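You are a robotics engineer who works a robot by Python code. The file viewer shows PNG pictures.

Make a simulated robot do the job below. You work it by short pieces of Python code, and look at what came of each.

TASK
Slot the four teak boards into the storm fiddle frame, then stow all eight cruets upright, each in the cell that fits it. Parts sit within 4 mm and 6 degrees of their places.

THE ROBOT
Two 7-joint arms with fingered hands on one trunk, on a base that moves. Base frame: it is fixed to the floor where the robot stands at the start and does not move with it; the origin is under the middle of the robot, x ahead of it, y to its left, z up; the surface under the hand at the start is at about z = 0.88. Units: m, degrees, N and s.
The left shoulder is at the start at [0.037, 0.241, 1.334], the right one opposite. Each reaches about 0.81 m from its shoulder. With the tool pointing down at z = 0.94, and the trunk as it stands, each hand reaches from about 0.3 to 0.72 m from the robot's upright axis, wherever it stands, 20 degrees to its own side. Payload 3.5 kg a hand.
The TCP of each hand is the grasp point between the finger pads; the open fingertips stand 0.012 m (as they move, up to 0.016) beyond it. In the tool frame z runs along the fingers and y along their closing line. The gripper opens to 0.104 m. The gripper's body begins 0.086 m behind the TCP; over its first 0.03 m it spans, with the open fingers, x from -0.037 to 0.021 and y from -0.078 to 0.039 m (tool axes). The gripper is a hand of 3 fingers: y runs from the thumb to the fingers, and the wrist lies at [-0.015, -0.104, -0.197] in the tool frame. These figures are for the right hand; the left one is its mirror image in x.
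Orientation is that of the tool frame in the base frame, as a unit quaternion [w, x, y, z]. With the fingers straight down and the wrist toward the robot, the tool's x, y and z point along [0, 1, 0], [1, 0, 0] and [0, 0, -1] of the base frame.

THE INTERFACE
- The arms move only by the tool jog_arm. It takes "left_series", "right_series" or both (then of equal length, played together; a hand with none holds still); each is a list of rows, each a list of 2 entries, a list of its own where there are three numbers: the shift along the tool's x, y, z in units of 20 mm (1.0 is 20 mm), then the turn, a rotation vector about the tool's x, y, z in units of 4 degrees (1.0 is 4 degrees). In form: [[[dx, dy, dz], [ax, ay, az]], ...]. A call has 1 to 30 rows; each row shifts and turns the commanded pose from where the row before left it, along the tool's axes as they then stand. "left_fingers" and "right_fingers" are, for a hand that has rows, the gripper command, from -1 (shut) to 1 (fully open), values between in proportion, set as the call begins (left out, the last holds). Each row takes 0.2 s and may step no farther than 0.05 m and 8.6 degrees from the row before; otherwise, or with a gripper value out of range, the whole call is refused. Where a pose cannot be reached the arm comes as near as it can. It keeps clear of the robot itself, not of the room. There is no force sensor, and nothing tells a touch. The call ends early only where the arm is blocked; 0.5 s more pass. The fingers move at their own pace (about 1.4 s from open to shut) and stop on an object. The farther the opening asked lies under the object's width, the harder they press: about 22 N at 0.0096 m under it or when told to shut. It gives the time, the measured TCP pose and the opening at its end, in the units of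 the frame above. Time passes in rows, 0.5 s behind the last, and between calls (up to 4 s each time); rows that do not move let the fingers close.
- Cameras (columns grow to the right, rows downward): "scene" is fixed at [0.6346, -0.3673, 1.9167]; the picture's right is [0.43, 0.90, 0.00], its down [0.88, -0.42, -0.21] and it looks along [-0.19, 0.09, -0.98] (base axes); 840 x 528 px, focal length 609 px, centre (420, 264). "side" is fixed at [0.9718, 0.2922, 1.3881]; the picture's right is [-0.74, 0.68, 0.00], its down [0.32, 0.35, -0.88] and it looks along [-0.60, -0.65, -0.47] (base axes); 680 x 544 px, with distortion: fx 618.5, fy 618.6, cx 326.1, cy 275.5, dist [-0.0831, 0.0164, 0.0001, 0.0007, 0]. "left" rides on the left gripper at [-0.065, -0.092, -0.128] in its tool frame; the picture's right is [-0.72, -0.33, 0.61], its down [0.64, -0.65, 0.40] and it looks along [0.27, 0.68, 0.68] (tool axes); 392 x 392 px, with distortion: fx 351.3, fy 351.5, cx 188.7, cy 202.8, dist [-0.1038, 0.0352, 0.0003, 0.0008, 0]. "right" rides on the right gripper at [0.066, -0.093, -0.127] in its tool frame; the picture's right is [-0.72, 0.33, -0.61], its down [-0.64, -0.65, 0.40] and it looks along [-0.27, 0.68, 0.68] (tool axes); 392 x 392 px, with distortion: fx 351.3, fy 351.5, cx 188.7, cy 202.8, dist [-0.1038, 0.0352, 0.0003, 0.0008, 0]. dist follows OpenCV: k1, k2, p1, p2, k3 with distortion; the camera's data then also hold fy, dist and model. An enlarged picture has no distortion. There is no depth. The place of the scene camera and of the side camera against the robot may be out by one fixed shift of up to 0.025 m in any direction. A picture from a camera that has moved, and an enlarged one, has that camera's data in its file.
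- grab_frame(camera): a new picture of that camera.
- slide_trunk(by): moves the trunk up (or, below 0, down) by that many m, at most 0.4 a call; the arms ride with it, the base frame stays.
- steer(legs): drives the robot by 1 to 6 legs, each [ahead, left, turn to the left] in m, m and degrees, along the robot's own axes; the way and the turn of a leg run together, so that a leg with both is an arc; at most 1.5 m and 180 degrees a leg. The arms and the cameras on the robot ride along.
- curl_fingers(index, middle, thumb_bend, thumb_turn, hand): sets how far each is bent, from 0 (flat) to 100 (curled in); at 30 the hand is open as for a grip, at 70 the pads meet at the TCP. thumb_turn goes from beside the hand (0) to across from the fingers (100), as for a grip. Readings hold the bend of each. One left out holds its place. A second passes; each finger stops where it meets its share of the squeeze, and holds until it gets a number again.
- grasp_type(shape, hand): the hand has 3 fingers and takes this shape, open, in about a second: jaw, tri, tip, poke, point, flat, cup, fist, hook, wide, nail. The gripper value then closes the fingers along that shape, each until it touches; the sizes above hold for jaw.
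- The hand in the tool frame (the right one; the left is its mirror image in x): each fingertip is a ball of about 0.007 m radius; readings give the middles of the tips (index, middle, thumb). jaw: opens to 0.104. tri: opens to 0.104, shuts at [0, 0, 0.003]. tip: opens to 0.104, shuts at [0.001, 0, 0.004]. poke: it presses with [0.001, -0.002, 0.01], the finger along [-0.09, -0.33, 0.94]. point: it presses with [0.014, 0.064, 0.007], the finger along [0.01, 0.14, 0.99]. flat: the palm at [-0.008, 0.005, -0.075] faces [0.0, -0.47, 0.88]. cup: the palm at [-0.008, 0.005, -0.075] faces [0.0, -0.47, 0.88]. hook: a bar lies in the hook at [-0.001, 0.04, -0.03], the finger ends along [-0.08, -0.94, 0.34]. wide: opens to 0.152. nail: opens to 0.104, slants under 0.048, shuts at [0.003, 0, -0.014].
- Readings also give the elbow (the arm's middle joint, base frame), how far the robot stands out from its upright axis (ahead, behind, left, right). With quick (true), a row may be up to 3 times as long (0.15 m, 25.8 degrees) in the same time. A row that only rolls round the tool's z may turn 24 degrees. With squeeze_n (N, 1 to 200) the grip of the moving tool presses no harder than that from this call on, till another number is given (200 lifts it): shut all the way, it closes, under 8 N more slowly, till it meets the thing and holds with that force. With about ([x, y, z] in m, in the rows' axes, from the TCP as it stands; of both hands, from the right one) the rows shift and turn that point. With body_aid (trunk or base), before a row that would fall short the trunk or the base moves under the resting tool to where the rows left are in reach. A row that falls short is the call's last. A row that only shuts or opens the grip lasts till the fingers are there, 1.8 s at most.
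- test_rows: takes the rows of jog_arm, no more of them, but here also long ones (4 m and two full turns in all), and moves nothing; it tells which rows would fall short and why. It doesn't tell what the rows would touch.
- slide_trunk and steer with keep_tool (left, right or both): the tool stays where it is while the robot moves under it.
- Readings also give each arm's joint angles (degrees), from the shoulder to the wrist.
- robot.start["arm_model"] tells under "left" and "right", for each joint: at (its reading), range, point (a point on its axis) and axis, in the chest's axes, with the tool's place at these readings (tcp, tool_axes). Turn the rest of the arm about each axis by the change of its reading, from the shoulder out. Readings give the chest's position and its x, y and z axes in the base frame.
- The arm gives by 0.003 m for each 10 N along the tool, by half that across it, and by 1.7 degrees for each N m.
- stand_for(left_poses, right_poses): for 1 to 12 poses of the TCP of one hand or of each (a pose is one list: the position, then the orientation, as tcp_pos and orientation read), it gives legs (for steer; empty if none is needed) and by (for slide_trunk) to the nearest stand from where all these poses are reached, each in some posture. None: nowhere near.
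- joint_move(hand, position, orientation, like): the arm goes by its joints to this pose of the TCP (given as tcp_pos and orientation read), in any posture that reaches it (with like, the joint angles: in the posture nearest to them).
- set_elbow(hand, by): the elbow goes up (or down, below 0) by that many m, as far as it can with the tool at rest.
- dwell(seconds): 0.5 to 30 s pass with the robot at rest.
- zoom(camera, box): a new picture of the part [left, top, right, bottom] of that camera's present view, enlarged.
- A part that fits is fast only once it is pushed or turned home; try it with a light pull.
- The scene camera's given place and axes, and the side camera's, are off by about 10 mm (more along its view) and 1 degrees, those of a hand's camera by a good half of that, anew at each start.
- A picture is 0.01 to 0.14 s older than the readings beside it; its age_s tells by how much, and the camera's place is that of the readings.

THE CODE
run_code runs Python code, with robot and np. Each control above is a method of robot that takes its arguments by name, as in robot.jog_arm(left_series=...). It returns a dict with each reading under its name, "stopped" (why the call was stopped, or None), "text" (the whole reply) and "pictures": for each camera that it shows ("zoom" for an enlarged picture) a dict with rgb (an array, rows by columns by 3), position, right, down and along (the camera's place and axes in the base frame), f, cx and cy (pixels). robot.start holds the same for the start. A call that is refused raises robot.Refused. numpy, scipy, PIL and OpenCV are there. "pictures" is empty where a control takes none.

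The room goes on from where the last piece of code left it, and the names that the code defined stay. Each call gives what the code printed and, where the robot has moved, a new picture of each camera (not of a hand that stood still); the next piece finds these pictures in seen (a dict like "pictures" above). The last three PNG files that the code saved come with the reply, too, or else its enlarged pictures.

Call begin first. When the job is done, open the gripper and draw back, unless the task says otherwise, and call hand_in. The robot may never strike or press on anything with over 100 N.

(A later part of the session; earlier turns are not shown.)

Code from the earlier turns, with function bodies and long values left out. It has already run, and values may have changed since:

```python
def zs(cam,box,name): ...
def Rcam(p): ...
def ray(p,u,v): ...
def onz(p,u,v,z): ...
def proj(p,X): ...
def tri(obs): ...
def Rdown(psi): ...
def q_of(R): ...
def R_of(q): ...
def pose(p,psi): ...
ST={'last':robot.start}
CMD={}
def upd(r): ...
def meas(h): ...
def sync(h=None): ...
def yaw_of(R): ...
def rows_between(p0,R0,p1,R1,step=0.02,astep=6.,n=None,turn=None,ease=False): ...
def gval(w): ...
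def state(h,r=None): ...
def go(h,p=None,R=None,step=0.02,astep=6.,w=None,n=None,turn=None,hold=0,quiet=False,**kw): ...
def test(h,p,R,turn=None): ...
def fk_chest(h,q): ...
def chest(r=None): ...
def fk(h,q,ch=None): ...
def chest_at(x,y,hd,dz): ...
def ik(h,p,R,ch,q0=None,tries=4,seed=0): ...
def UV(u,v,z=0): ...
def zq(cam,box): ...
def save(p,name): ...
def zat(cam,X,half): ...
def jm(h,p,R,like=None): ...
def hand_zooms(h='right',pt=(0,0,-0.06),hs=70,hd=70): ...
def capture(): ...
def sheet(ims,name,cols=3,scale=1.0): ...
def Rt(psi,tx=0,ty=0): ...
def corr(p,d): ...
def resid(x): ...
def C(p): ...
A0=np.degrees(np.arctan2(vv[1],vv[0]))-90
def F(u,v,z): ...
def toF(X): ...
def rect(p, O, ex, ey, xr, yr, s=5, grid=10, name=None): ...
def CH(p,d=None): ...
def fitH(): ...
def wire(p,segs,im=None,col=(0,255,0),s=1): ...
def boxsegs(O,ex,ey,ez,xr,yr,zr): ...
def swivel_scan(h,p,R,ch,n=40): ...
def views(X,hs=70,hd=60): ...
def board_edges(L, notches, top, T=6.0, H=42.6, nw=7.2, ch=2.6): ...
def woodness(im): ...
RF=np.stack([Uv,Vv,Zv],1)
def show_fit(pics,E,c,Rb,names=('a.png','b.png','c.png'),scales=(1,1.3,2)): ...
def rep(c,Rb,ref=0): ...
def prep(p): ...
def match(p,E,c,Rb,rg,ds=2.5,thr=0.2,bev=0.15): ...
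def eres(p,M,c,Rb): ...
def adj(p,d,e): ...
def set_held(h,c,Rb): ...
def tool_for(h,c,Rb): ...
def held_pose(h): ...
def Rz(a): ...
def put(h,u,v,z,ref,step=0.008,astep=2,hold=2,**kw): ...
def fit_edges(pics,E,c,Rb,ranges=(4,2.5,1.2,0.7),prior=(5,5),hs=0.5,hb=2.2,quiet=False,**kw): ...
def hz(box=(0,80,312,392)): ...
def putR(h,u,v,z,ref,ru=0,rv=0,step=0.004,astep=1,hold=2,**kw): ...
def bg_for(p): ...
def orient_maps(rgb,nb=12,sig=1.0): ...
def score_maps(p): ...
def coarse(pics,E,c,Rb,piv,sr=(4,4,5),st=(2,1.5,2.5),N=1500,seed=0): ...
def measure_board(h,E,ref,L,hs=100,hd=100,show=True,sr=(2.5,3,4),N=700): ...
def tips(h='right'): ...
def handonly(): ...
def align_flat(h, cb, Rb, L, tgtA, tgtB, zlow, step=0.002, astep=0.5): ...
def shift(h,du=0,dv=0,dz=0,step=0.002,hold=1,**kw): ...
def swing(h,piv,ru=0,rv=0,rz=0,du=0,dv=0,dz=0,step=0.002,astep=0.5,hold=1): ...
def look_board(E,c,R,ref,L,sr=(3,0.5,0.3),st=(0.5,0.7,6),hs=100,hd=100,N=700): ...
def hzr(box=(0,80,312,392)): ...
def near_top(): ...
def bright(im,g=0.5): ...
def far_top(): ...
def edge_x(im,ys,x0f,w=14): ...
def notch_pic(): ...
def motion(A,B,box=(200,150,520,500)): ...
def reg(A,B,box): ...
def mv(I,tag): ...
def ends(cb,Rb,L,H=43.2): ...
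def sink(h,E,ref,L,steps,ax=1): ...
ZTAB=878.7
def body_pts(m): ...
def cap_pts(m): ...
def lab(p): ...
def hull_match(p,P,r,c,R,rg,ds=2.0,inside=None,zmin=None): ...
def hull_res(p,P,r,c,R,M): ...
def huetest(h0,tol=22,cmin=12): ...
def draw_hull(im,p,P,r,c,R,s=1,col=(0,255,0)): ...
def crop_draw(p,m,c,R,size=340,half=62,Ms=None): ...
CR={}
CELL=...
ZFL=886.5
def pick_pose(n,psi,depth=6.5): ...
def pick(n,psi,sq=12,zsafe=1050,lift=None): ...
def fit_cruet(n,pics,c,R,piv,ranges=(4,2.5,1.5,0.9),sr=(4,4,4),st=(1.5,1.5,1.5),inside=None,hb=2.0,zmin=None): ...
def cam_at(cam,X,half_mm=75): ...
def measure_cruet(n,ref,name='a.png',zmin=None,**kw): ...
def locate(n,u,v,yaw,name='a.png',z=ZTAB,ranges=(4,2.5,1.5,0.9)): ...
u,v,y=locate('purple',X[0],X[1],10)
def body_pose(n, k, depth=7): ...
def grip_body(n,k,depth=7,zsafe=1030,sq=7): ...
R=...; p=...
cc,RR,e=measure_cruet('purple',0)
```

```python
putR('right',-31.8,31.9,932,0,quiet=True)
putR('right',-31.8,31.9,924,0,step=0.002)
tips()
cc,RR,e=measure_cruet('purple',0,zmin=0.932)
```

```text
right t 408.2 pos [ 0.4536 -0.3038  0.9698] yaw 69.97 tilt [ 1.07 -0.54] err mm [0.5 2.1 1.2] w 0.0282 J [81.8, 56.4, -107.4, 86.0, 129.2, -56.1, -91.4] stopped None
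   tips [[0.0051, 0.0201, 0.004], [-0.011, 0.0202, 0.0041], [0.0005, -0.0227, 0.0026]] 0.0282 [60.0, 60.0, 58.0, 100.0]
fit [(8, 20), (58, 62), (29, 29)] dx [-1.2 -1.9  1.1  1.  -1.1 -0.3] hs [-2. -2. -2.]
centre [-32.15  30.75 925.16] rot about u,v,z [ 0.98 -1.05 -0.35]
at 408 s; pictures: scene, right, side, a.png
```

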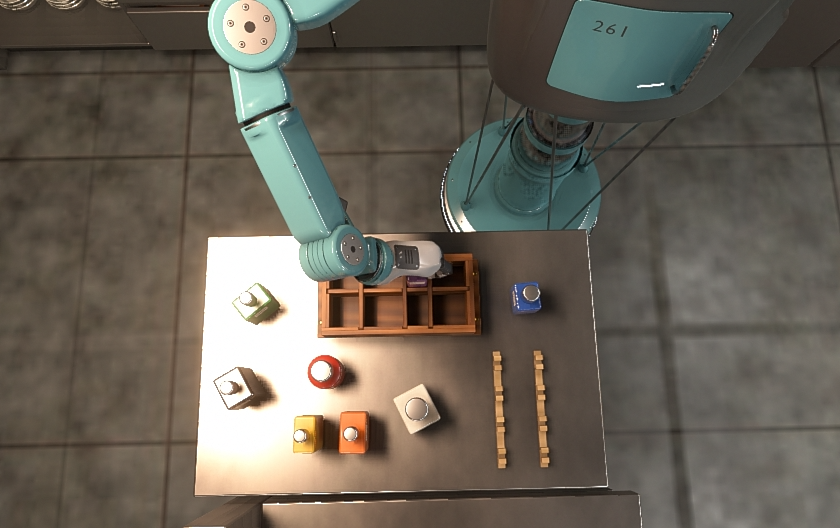

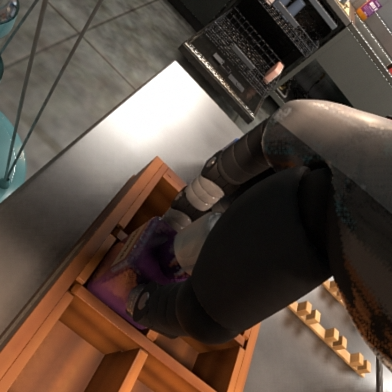

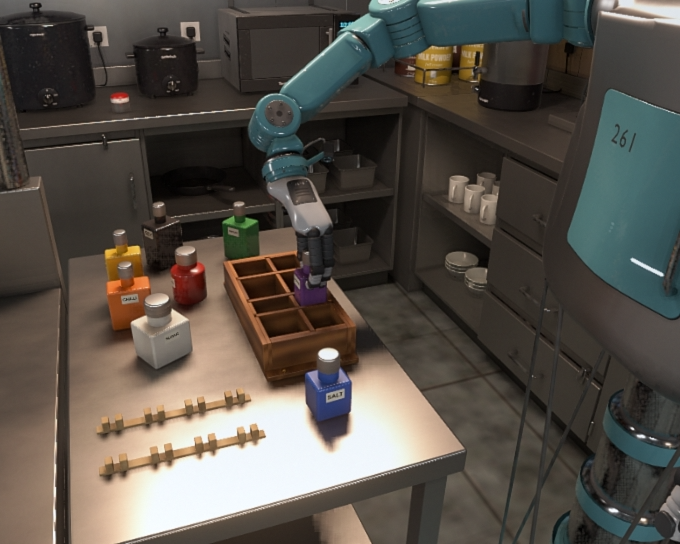

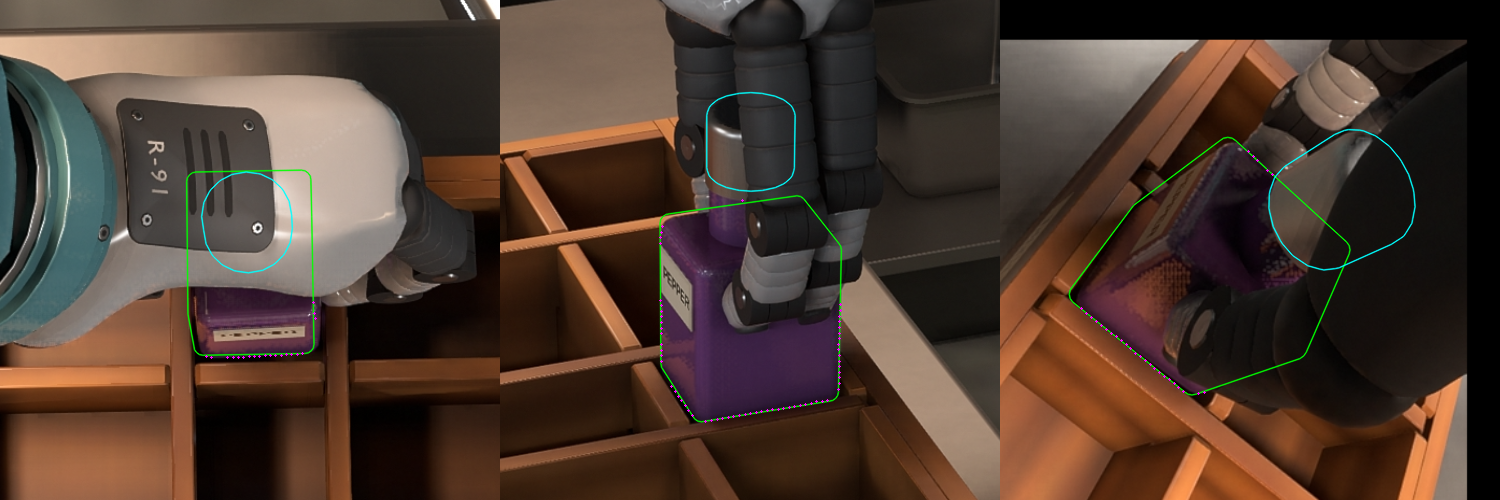

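```python
set_held('right',F(-31.8,31.9,924),RF)
X=F(-31.8,31.9,945)
pics=[cam_at('scene',X),cam_at('side',X),hz((40,170,262,392))]
c,R=held_pose('right')
sheet([crop_draw(p,CR['purple'],c,R,size=600,half=50) for p in pics],'a.png',3)
```

```text
at 408 s; pictures: a.png
```

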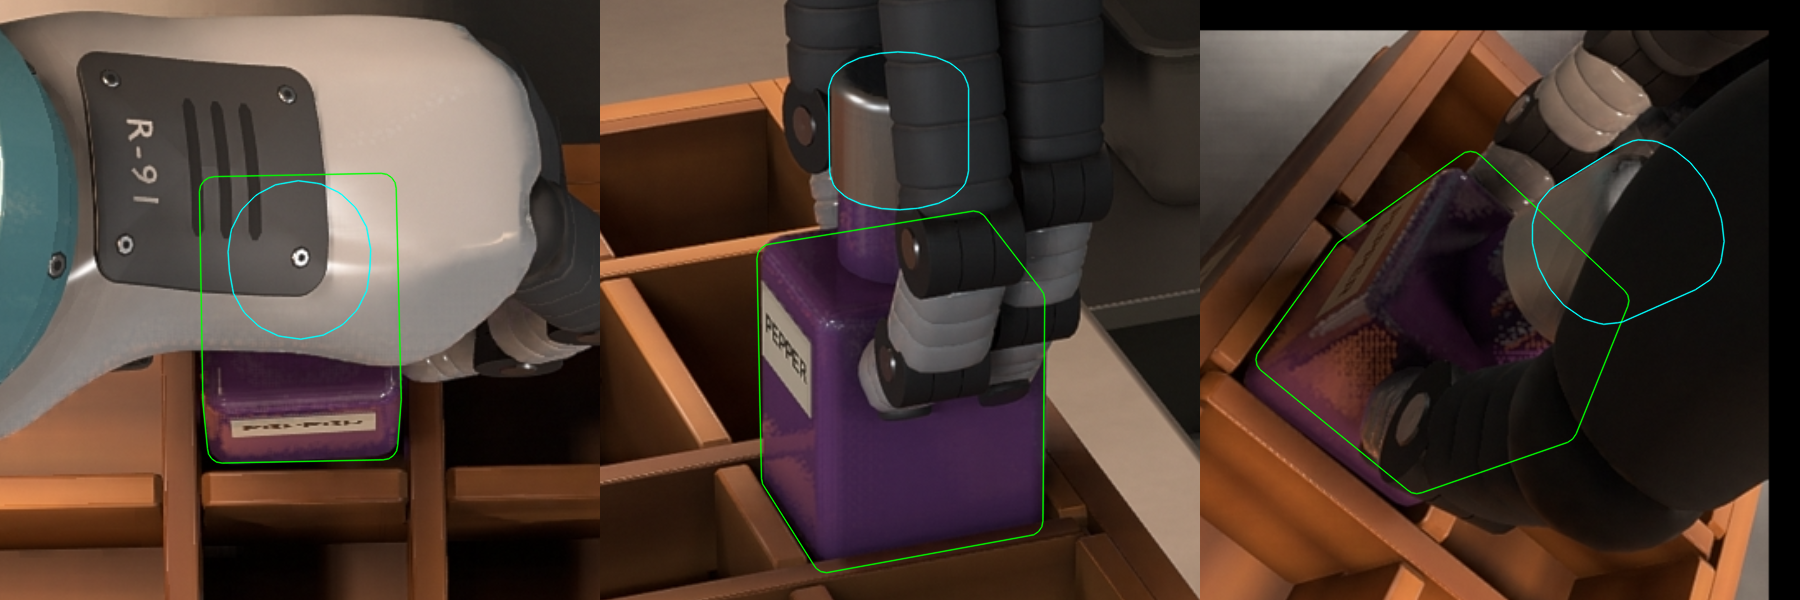

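```python
def look(n,name='a.png',half=55):
    c,R=held_pose('right');X=c+R@np.array([0,0,CR[n]['H']/2000])
    pics=[cam_at('scene',X),cam_at('side',X),hz((40,170,262,392))]
    sheet([crop_draw(p,CR[n],c,R,size=550,half=half+(12 if not p.get('hand') else 0)) for p in pics],name,3)
putR('right',-31.8,31.9,911,0,step=0.003);tips()
putR('right',-31.8,31.9,898,0,step=0.003);tips()
look('purple')
```

```text
right t 409.8 pos [ 0.4542 -0.3054  0.9566] yaw 69.97 tilt [ 1.07 -0.54] err mm [1.1 0.5 1. ] w 0.0285 J [79.9, 55.5, -107.0, 84.2, 129.4, -55.4, -92.9] stopped None
   tips [[0.0051, 0.0201, 0.004], [-0.011, 0.0202, 0.0041], [0.0005, -0.0227, 0.0026]] 0.0285 [60.0, 60.0, 58.0, 100.0]
right t 411.5 pos [ 0.4534 -0.3048  0.9441] yaw 69.96 tilt [ 1.2  -0.44] err mm [0.3 1.1 1.5] w 0.027 J [78.0, 54.0, -107.6, 81.6, 130.5, -54.4, -95.3] stopped None
   tips [[0.0051, 0.0201, 0.004], [-0.011, 0.0202, 0.0041], [0.0005, -0.0227, 0.0026]] 0.027 [60.0, 60.0, 59.0, 100.0]
at 412 s; pictures: scene, right, side, a.png
```

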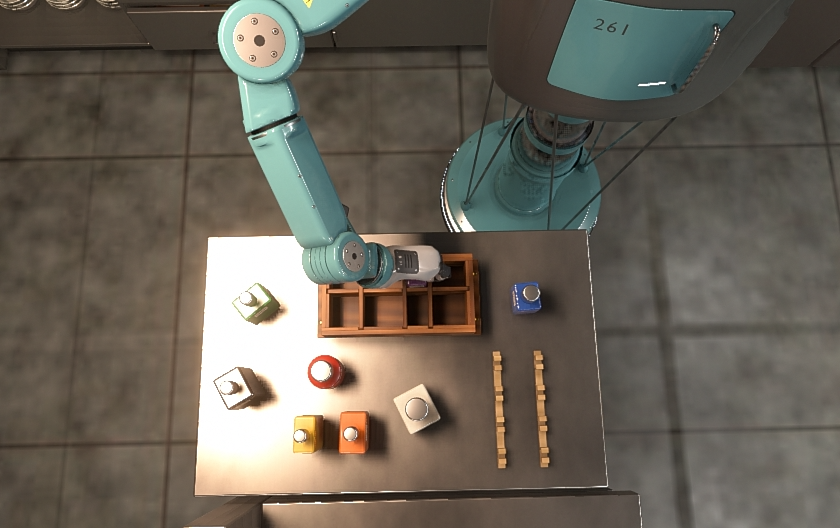

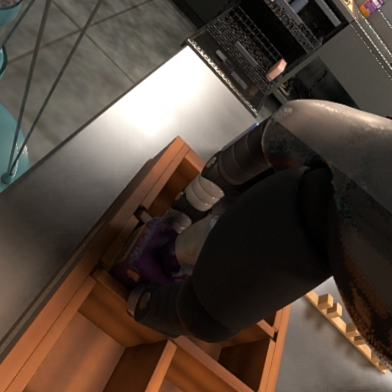

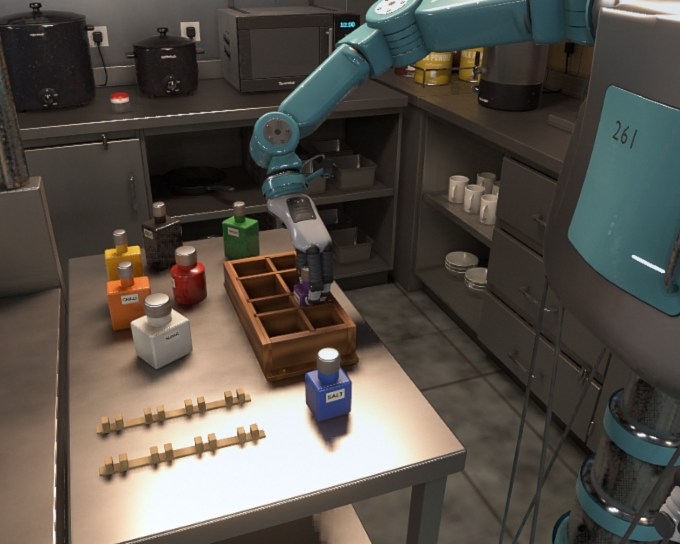

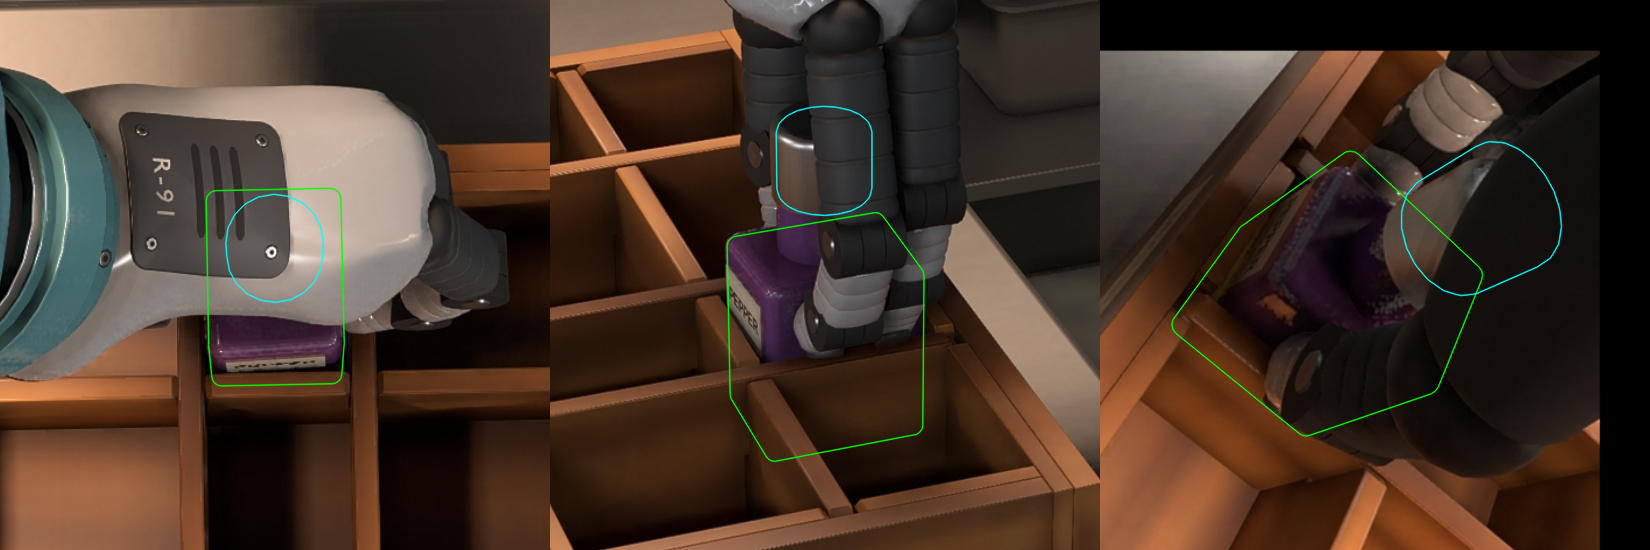

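```python
go('right',w=0.0,hold=3,squeeze_n=3,quiet=True);tips()
go('right',w=0.0,hold=5,squeeze_n=1,quiet=True);tips()
look('purple')
```

```text
tips [[0.006, 0.0213, 0.0039], [-0.0108, 0.0206, 0.0039], [-0.0005, -0.024, 0.0032]] 0.0289 [59.0, 60.0, 58.0, 100.0]
   tips [[0.006, 0.0213, 0.0039], [-0.0108, 0.0206, 0.0039], [-0.0006, -0.0246, 0.0027]] 0.0301 [59.0, 59.0, 57.0, 100.0]
at 414 s; pictures: scene, right, side, a.png
```

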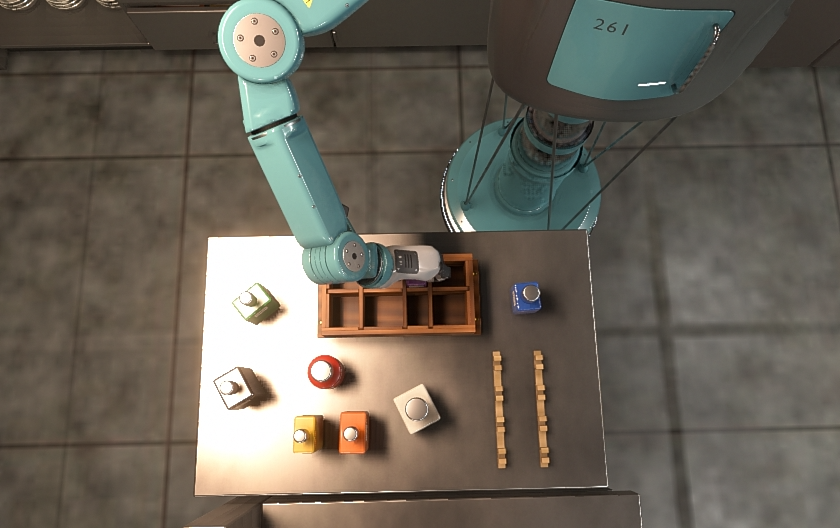

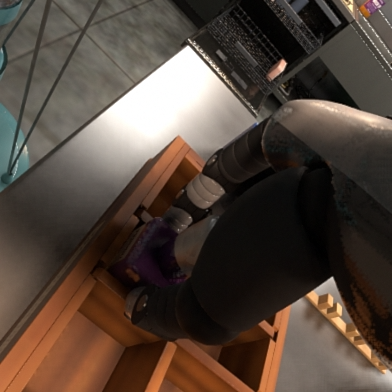

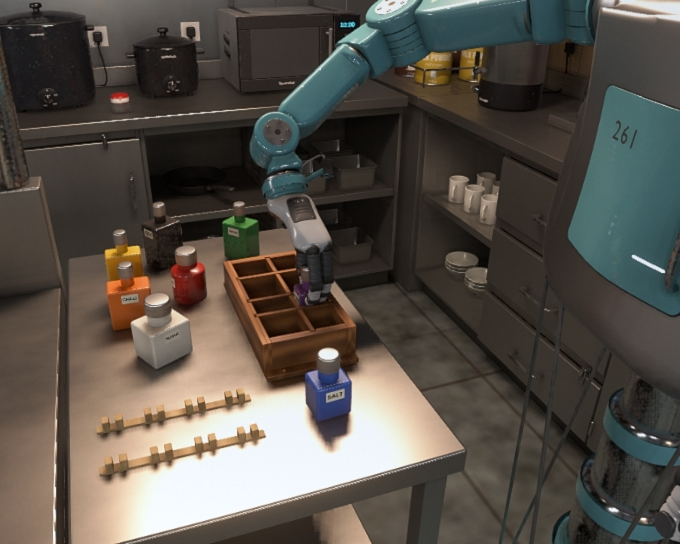

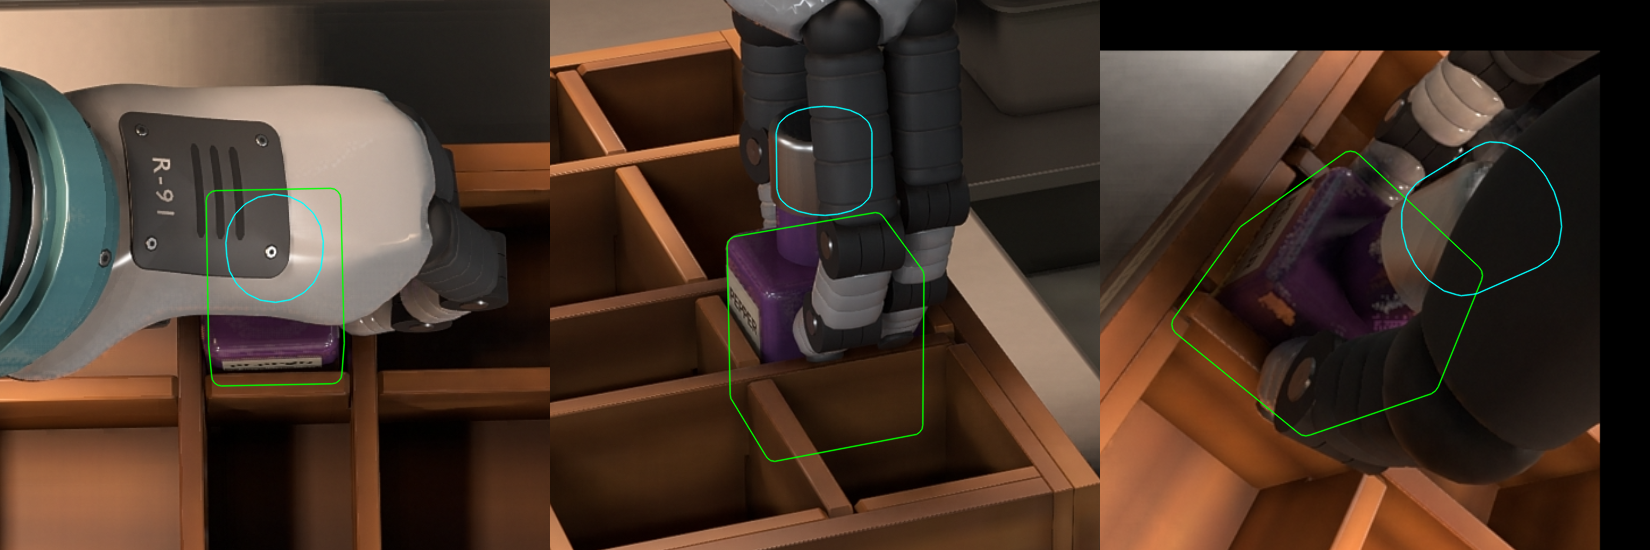

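```python
go('right',w=0.036,hold=4,quiet=True);tips()
go('right',w=0.045,hold=2,quiet=True);tips()
shift('right',dz=22,step=0.006)
set_held('right',F(-31.8,31.9,ZFL),RF)
look('purple')
```

```text
tips [[0.0056, 0.0249, 0.0036], [-0.0111, 0.0263, 0.004], [-0.0001, -0.0263, 0.0034]] 0.0353 [56.0, 56.0, 56.0, 100.0]
   tips [[0.0063, 0.0293, 0.0037], [-0.0113, 0.0296, 0.0037], [0.0003, -0.0304, 0.0031]] 0.0436 [52.0, 53.0, 55.0, 100.0]
at 418 s; pictures: scene, right, side, a.png
```

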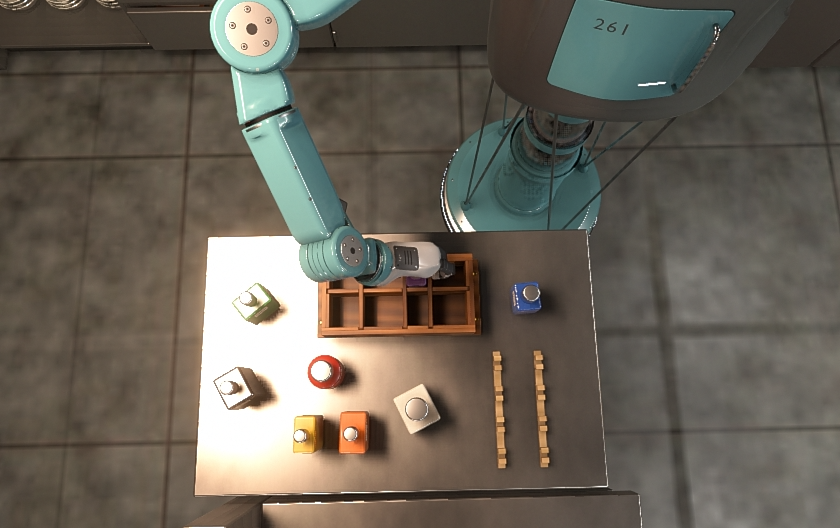

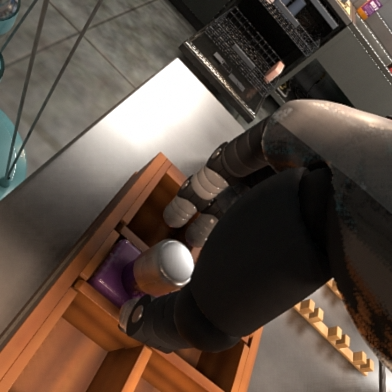

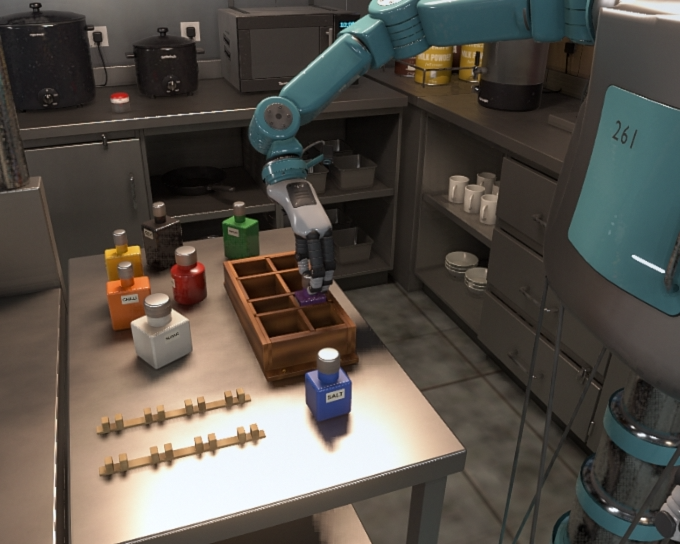

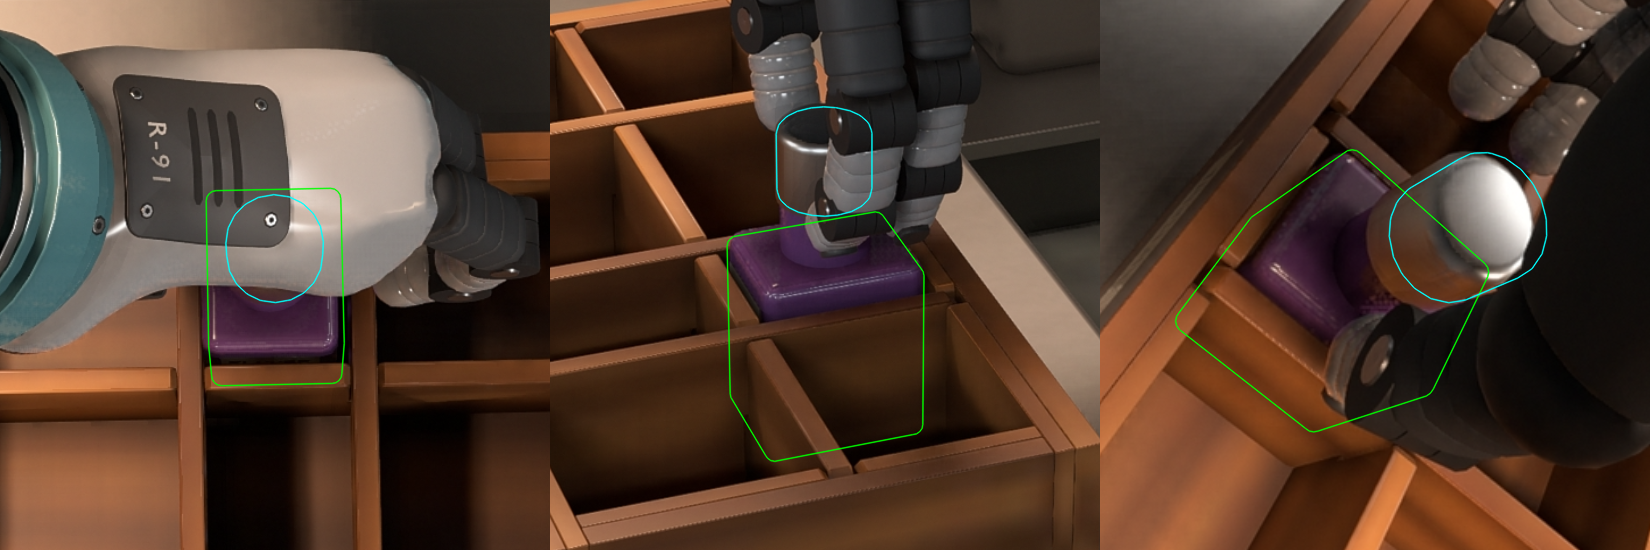

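```python
R=Rdown(A0+90)
p=F(-31.8,31.4,ZFL+82.2-9.5+3.3)+R@np.array([2.0,0,0])/1000
go('right',p,R,step=0.003,astep=1,hold=1)
go('right',w=0.028,hold=3,quiet=True);tips()
go('right',w=0.0,hold=6,squeeze_n=2,quiet=True);tips()
go('right',w=0.0,hold=4,squeeze_n=5,quiet=True);tips()
set_held('right',F(-31.8,31.4,ZFL),RF)
look('purple')
```

```text
right t 418.9 pos [ 0.4547 -0.3054  0.9641] yaw 67.16 tilt [ 0.2  -0.16] err mm [0.8 0.3 1.6] w 0.0436 J [80.8, 56.2, -107.6, 86.1, 127.7, -53.3, -88.6] stopped None
   tips [[0.0054, 0.0213, 0.0046], [-0.0106, 0.021, 0.0044], [0.0001, -0.0224, 0.0027]] 0.0281 [59.0, 59.0, 59.0, 100.0]
   tips [[0.0064, 0.0161, 0.0048], [-0.0119, 0.014, 0.0046], [0.0013, -0.0178, 0.0021]] 0.0171 [64.0, 65.0, 62.0, 100.0]
   tips [[0.0047, 0.0148, 0.0034], [-0.0109, 0.0141, 0.0041], [-0.0004, -0.0178, 0.0031]] 0.0159 [64.0, 65.0, 63.0, 100.0]
at 424 s; pictures: scene, right, side, a.png
```

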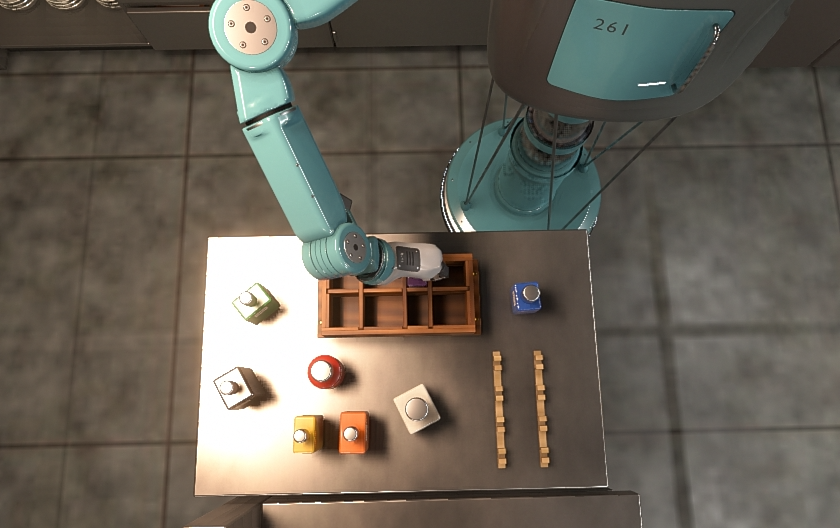

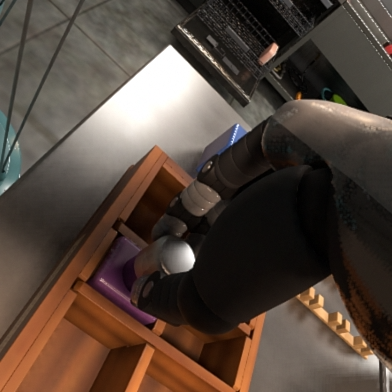

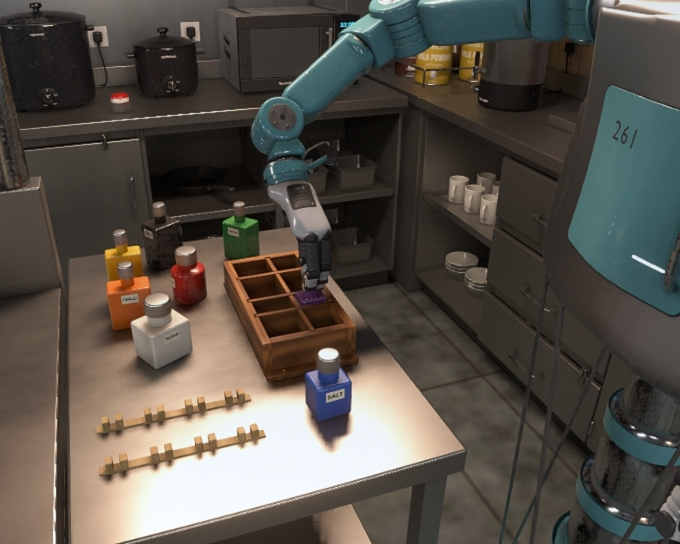

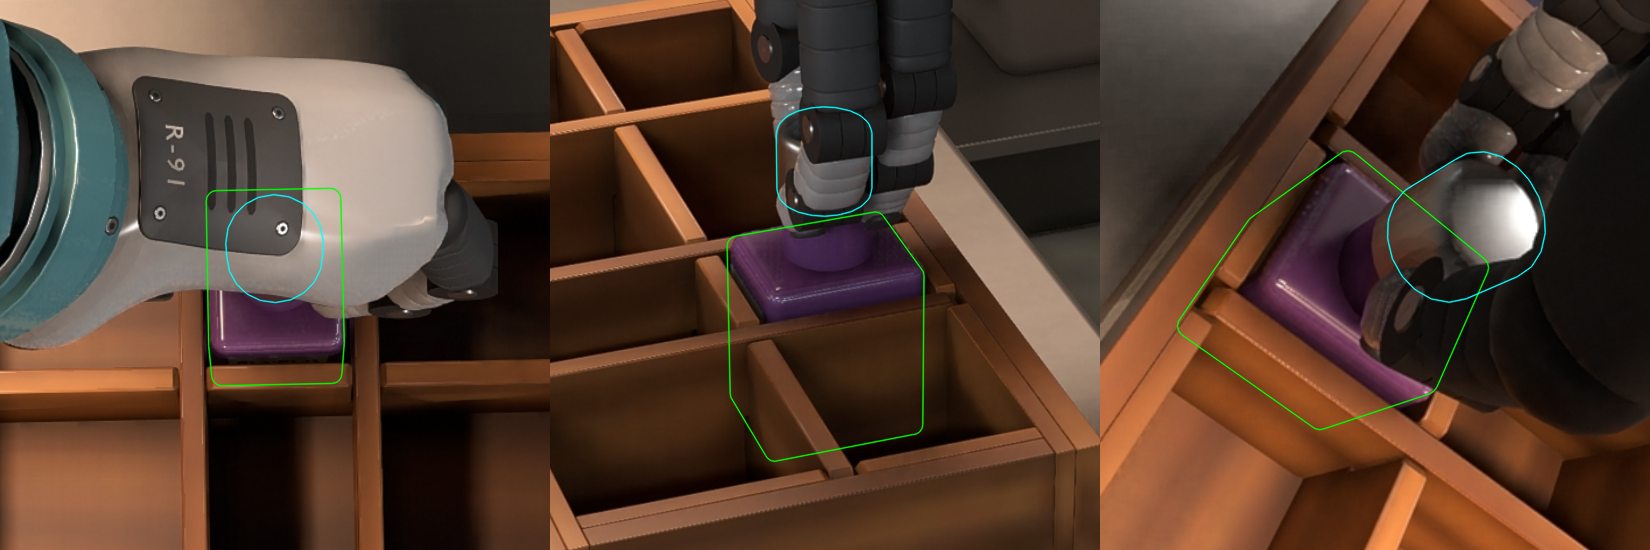

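```python
shift('right',dz=25,step=0.004,hold=3);tips()
cc,RR,e=measure_cruet('purple',0,zmin=936)
```

```text
tips [[0.0047, 0.0148, 0.0034], [-0.0106, 0.0131, 0.0041], [0.001, -0.0181, 0.0032]] 0.0173 [64.0, 65.0, 62.0, 100.0]
fit [(11, 13), (33, 33), (9, 11)] dx [-3.  -0.1  0.2  0.6 -2.5 -2.1] hs [ 0.6 -2.  -0.9]
centre [-31.47  31.99 911.91] rot about u,v,z [ 0.61 -2.49 -2.13]
at 426 s; pictures: scene, right, side, a.png
```

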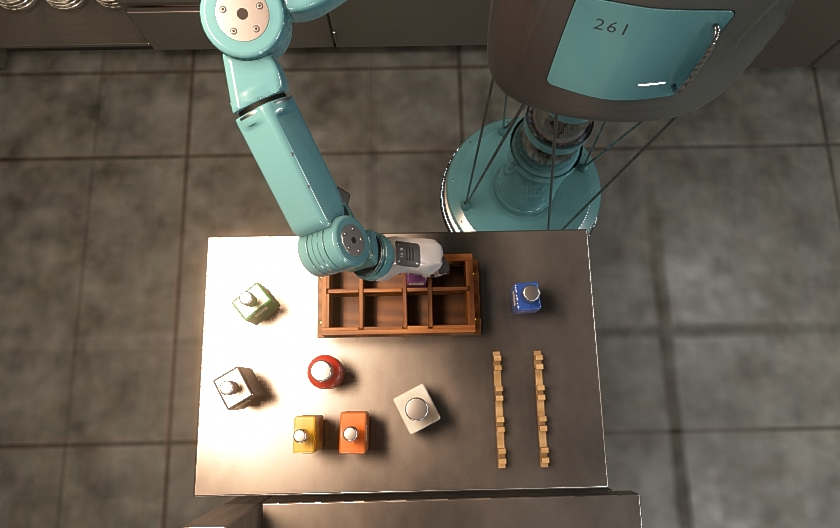

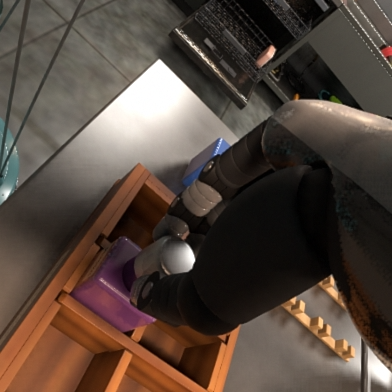

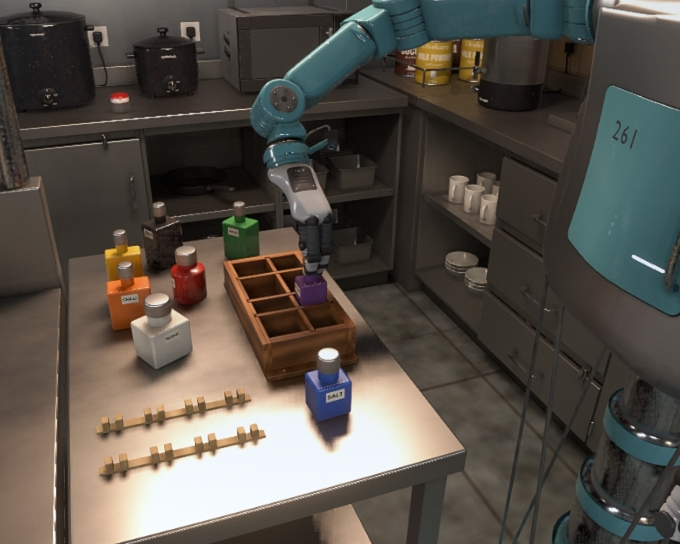

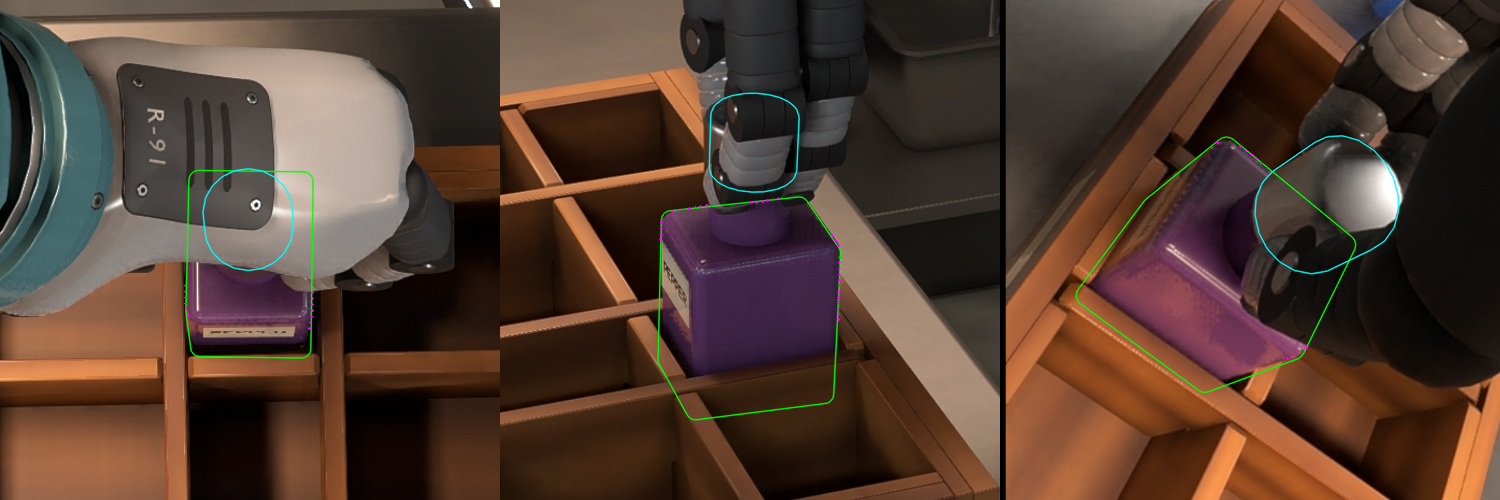

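```python
shift('right',dz=-25,step=0.004,hold=2);tips()
go('right',w=0.03,hold=3,quiet=True);go('right',w=0.042,hold=2,quiet=True);tips()
shift('right',dz=25,step=0.008,hold=0)
go('right',F(8,150,1040),step=0.025)
```

```text
tips [[0.0047, 0.0148, 0.0034], [-0.0106, 0.0131, 0.0041], [0.001, -0.0181, 0.0032]] 0.0172 [65.0, 65.0, 62.0, 100.0]
   tips [[0.0062, 0.0287, 0.0046], [-0.0108, 0.0278, 0.0046], [0.0005, -0.0281, 0.0025]] 0.0387 [54.0, 54.0, 55.0, 100.0]
right t 433.7 pos [ 0.5394 -0.2123  1.0416] yaw 67.16 tilt [ 0.22 -0.05] err mm [0.7 0.5 1.6] w 0.0387 J [92.4, 42.8, -109.0, 91.7, 125.2, -50.1, -66.5] stopped None
at 434 s; pictures: scene, right, side
```

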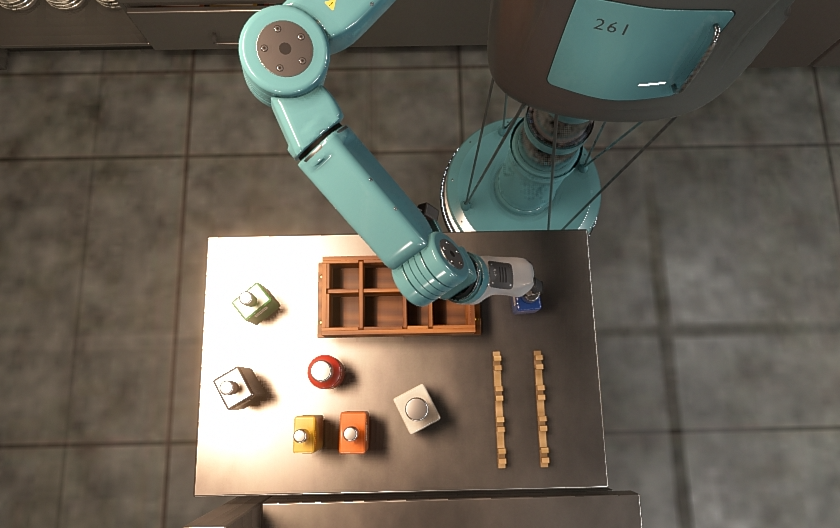

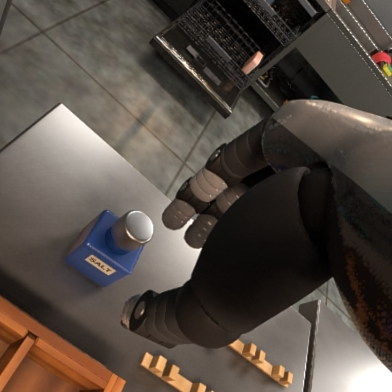

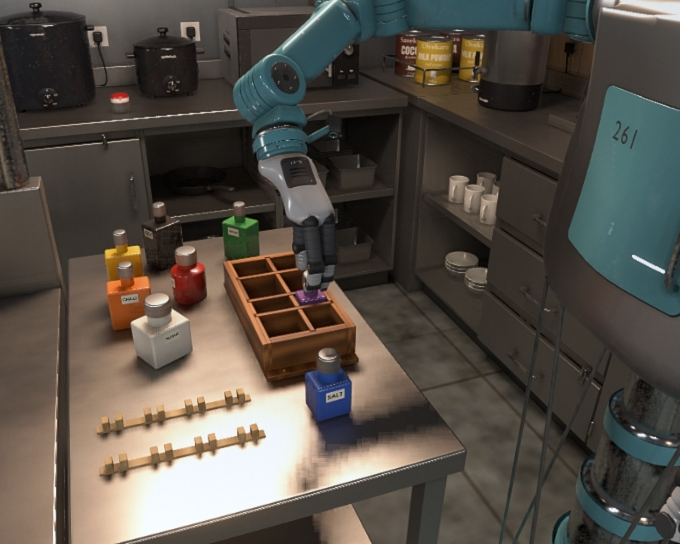

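```python
STOW={'purple':True}
print(locate('blue',8.0,215.8,3.6))
ch=chest();q0=np.array(ST['last']['right_joint angles'])
def reach(u,v,z,k,ch=None):
    q,e,mg=ik('right',F(u,v,z),Rdown(A0+k),ch or chest(),np.array(ST['last']['right_joint angles']));return round(e,1),round(mg)
for k in [-45,0,45,90,135,180]:
    print(k,reach(8,215.8,955,k),reach(-31.8,-89.2,962,k),reach(-31.8,-89.2,1030,k))
```

```text
fit [(64, 66), (96, 113)] dx [ 0.1  0.1 -0.3  0.1 -0.7 -0. ] hs [0. 0. 0.]
centre [  8.08 215.86 878.43] rot about u,v,z [ 0.06 -0.73 -0.04]
(np.float64(8.079398937297933), np.float64(215.8641655465431), np.float64(3.5570093226905715))
-45 (np.float64(0.0), 11) (np.float64(0.0), 27) (np.float64(0.0), 23)
0 (np.float64(0.0), 33) (np.float64(0.0), 35) (np.float64(0.0), 29)
45 (np.float64(0.0), 35) (np.float64(0.0), 37) (np.float64(0.0), 35)
90 (np.float64(0.0), 36) (np.float64(0.0), 35) (np.float64(0.0), 34)
135 (np.float64(0.0), 38) (np.float64(0.0), 23) (np.float64(0.0), 19)
180 (np.float64(0.0), 15) (np.float64(0.1), 16) (np.float64(0.1), 10)
at 434 s; pictures: a.png
```

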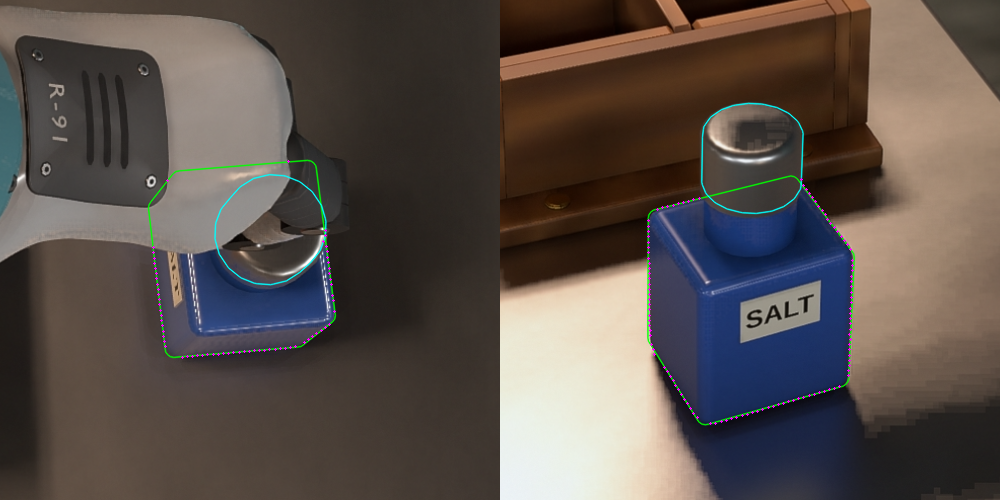

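```python
def cap_pose(n,psi,depth=9.5):
    m=CR[n];R=Rdown(A0+psi);rr=m['d']/2+6;oy=(rr-np.sqrt(rr**2-8.2**2))/2
    return F(m['u'],m['v'],ZTAB+m['H']-depth+3.3)-R@np.array([-2.2,-oy,0])/1000,R
def over_cap(n,psi,zsafe=1050):
    m=CR[n];p,R=cap_pose(n,psi);w=(m['d']+16)/1000
    if CMD['right'][0][2]<zsafe/1000-0.002: go('right',np.r_[CMD['right'][0][:2],zsafe/1000],step=0.015,quiet=True)
    r=go('right',np.r_[p[:2],zsafe/1000],R,step=0.025,astep=6,w=w,quiet=True,squeeze_n=7)
    if r['stopped']: return False
    go('right',p+[0,0,0.028],step=0.015,hold=1,quiet=True)
    err=(meas('right')[0]-CMD['right'][0])*1000;print('err above',err.round(1),ST['last']['right_grip_width'])
    if np.abs(err).max()>4: print('OFF');return False
    go('right',p,step=0.007,hold=1,quiet=True)
    go('right',w=(m['d']+5)/1000,hold=3,quiet=True);tips()
    set_held('right',F(m['u'],m['v'],ZTAB),RF@Rz(m['yaw']));return True
def close_cap(sq=5):
    go('right',w=0.0,hold=6,squeeze_n=2,quiet=True);tips()
    go('right',w=0.0,hold=4,squeeze_n=sq,quiet=True);tips()
over_cap('blue',93.6,zsafe=1035)
look('blue')
```

```text
err above [ 1.  -0.3  0.7] 0.0417
   tips [[0.0057, 0.0234, 0.0042], [-0.0111, 0.0233, 0.0035], [0.0004, -0.0247, 0.0027]] 0.0326 [58.0, 58.0, 57.0, 100.0]
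at 438 s; pictures: scene, right, side, a.png
```

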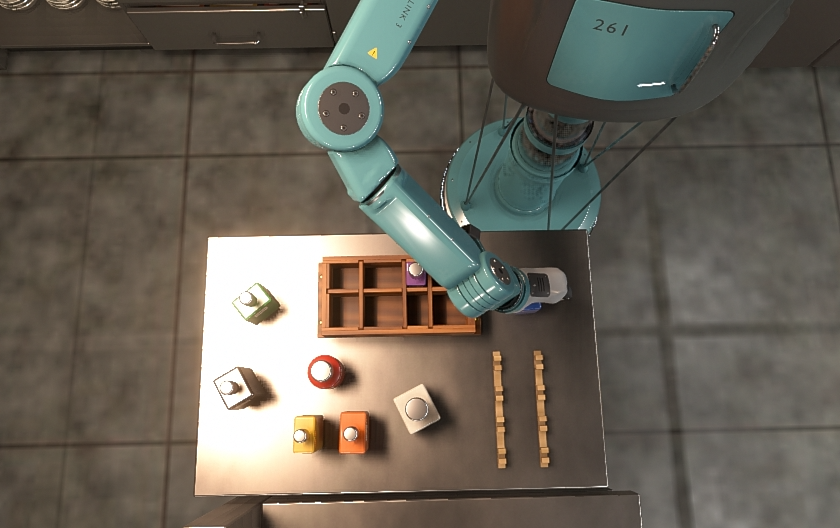

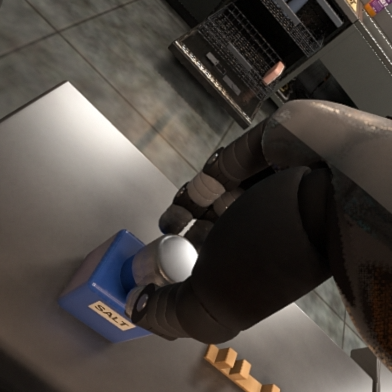

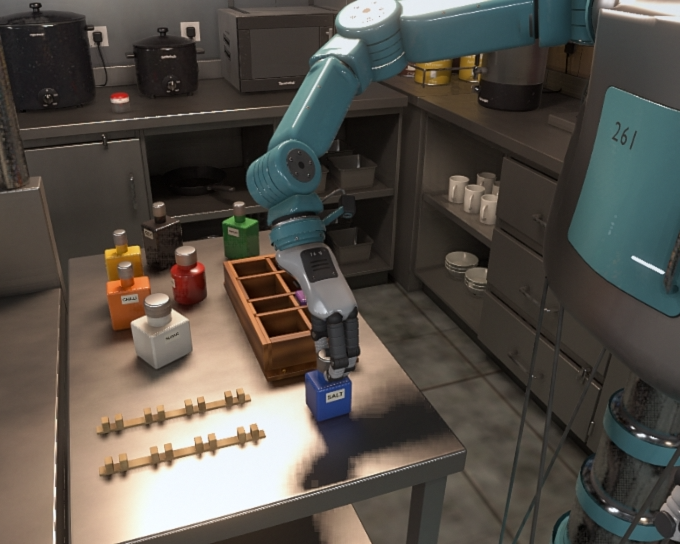

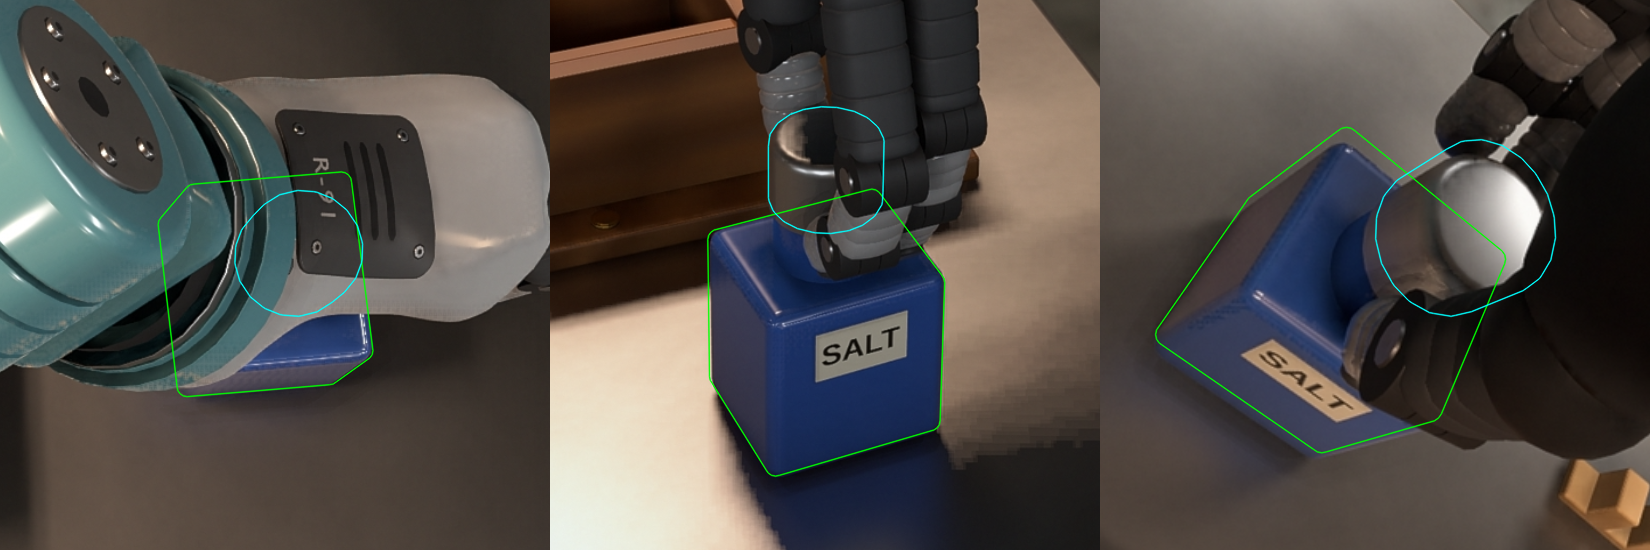

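```python
close_cap()
w=ST['last']['right_grip_width']
if 0.017<w<0.027:
    shift('right',dz=15,step=0.004,hold=3);tips()
    cc,RR,e=measure_cruet('blue',3.6)
else: look('blue')
```

```text
tips [[0.006, 0.0167, 0.0036], [-0.011, 0.0163, 0.0037], [0.0, -0.0227, 0.0023]] 0.0228 [63.0, 63.0, 59.0, 100.0]
   tips [[0.0062, 0.015, 0.0045], [-0.0105, 0.0155, 0.004], [-0.0002, -0.0206, 0.0029]] 0.0215 [64.0, 64.0, 60.0, 100.0]
   tips [[0.0057, 0.0164, 0.0039], [-0.0105, 0.0155, 0.004], [-0.0002, -0.0206, 0.0029]] 0.021 [64.0, 64.0, 60.0, 100.0]
fit [(8, 8), (100, 107), (50, 53)] dx [-0.  -3.2 -1.4  1.3 -0.4 -0.9] hs [0.8 1.1 1. ]
centre [  8.41 214.38 892.31] rot about u,v,z [ 1.34 -0.36 -0.94]
at 443 s; pictures: scene, right, side, a.png
```

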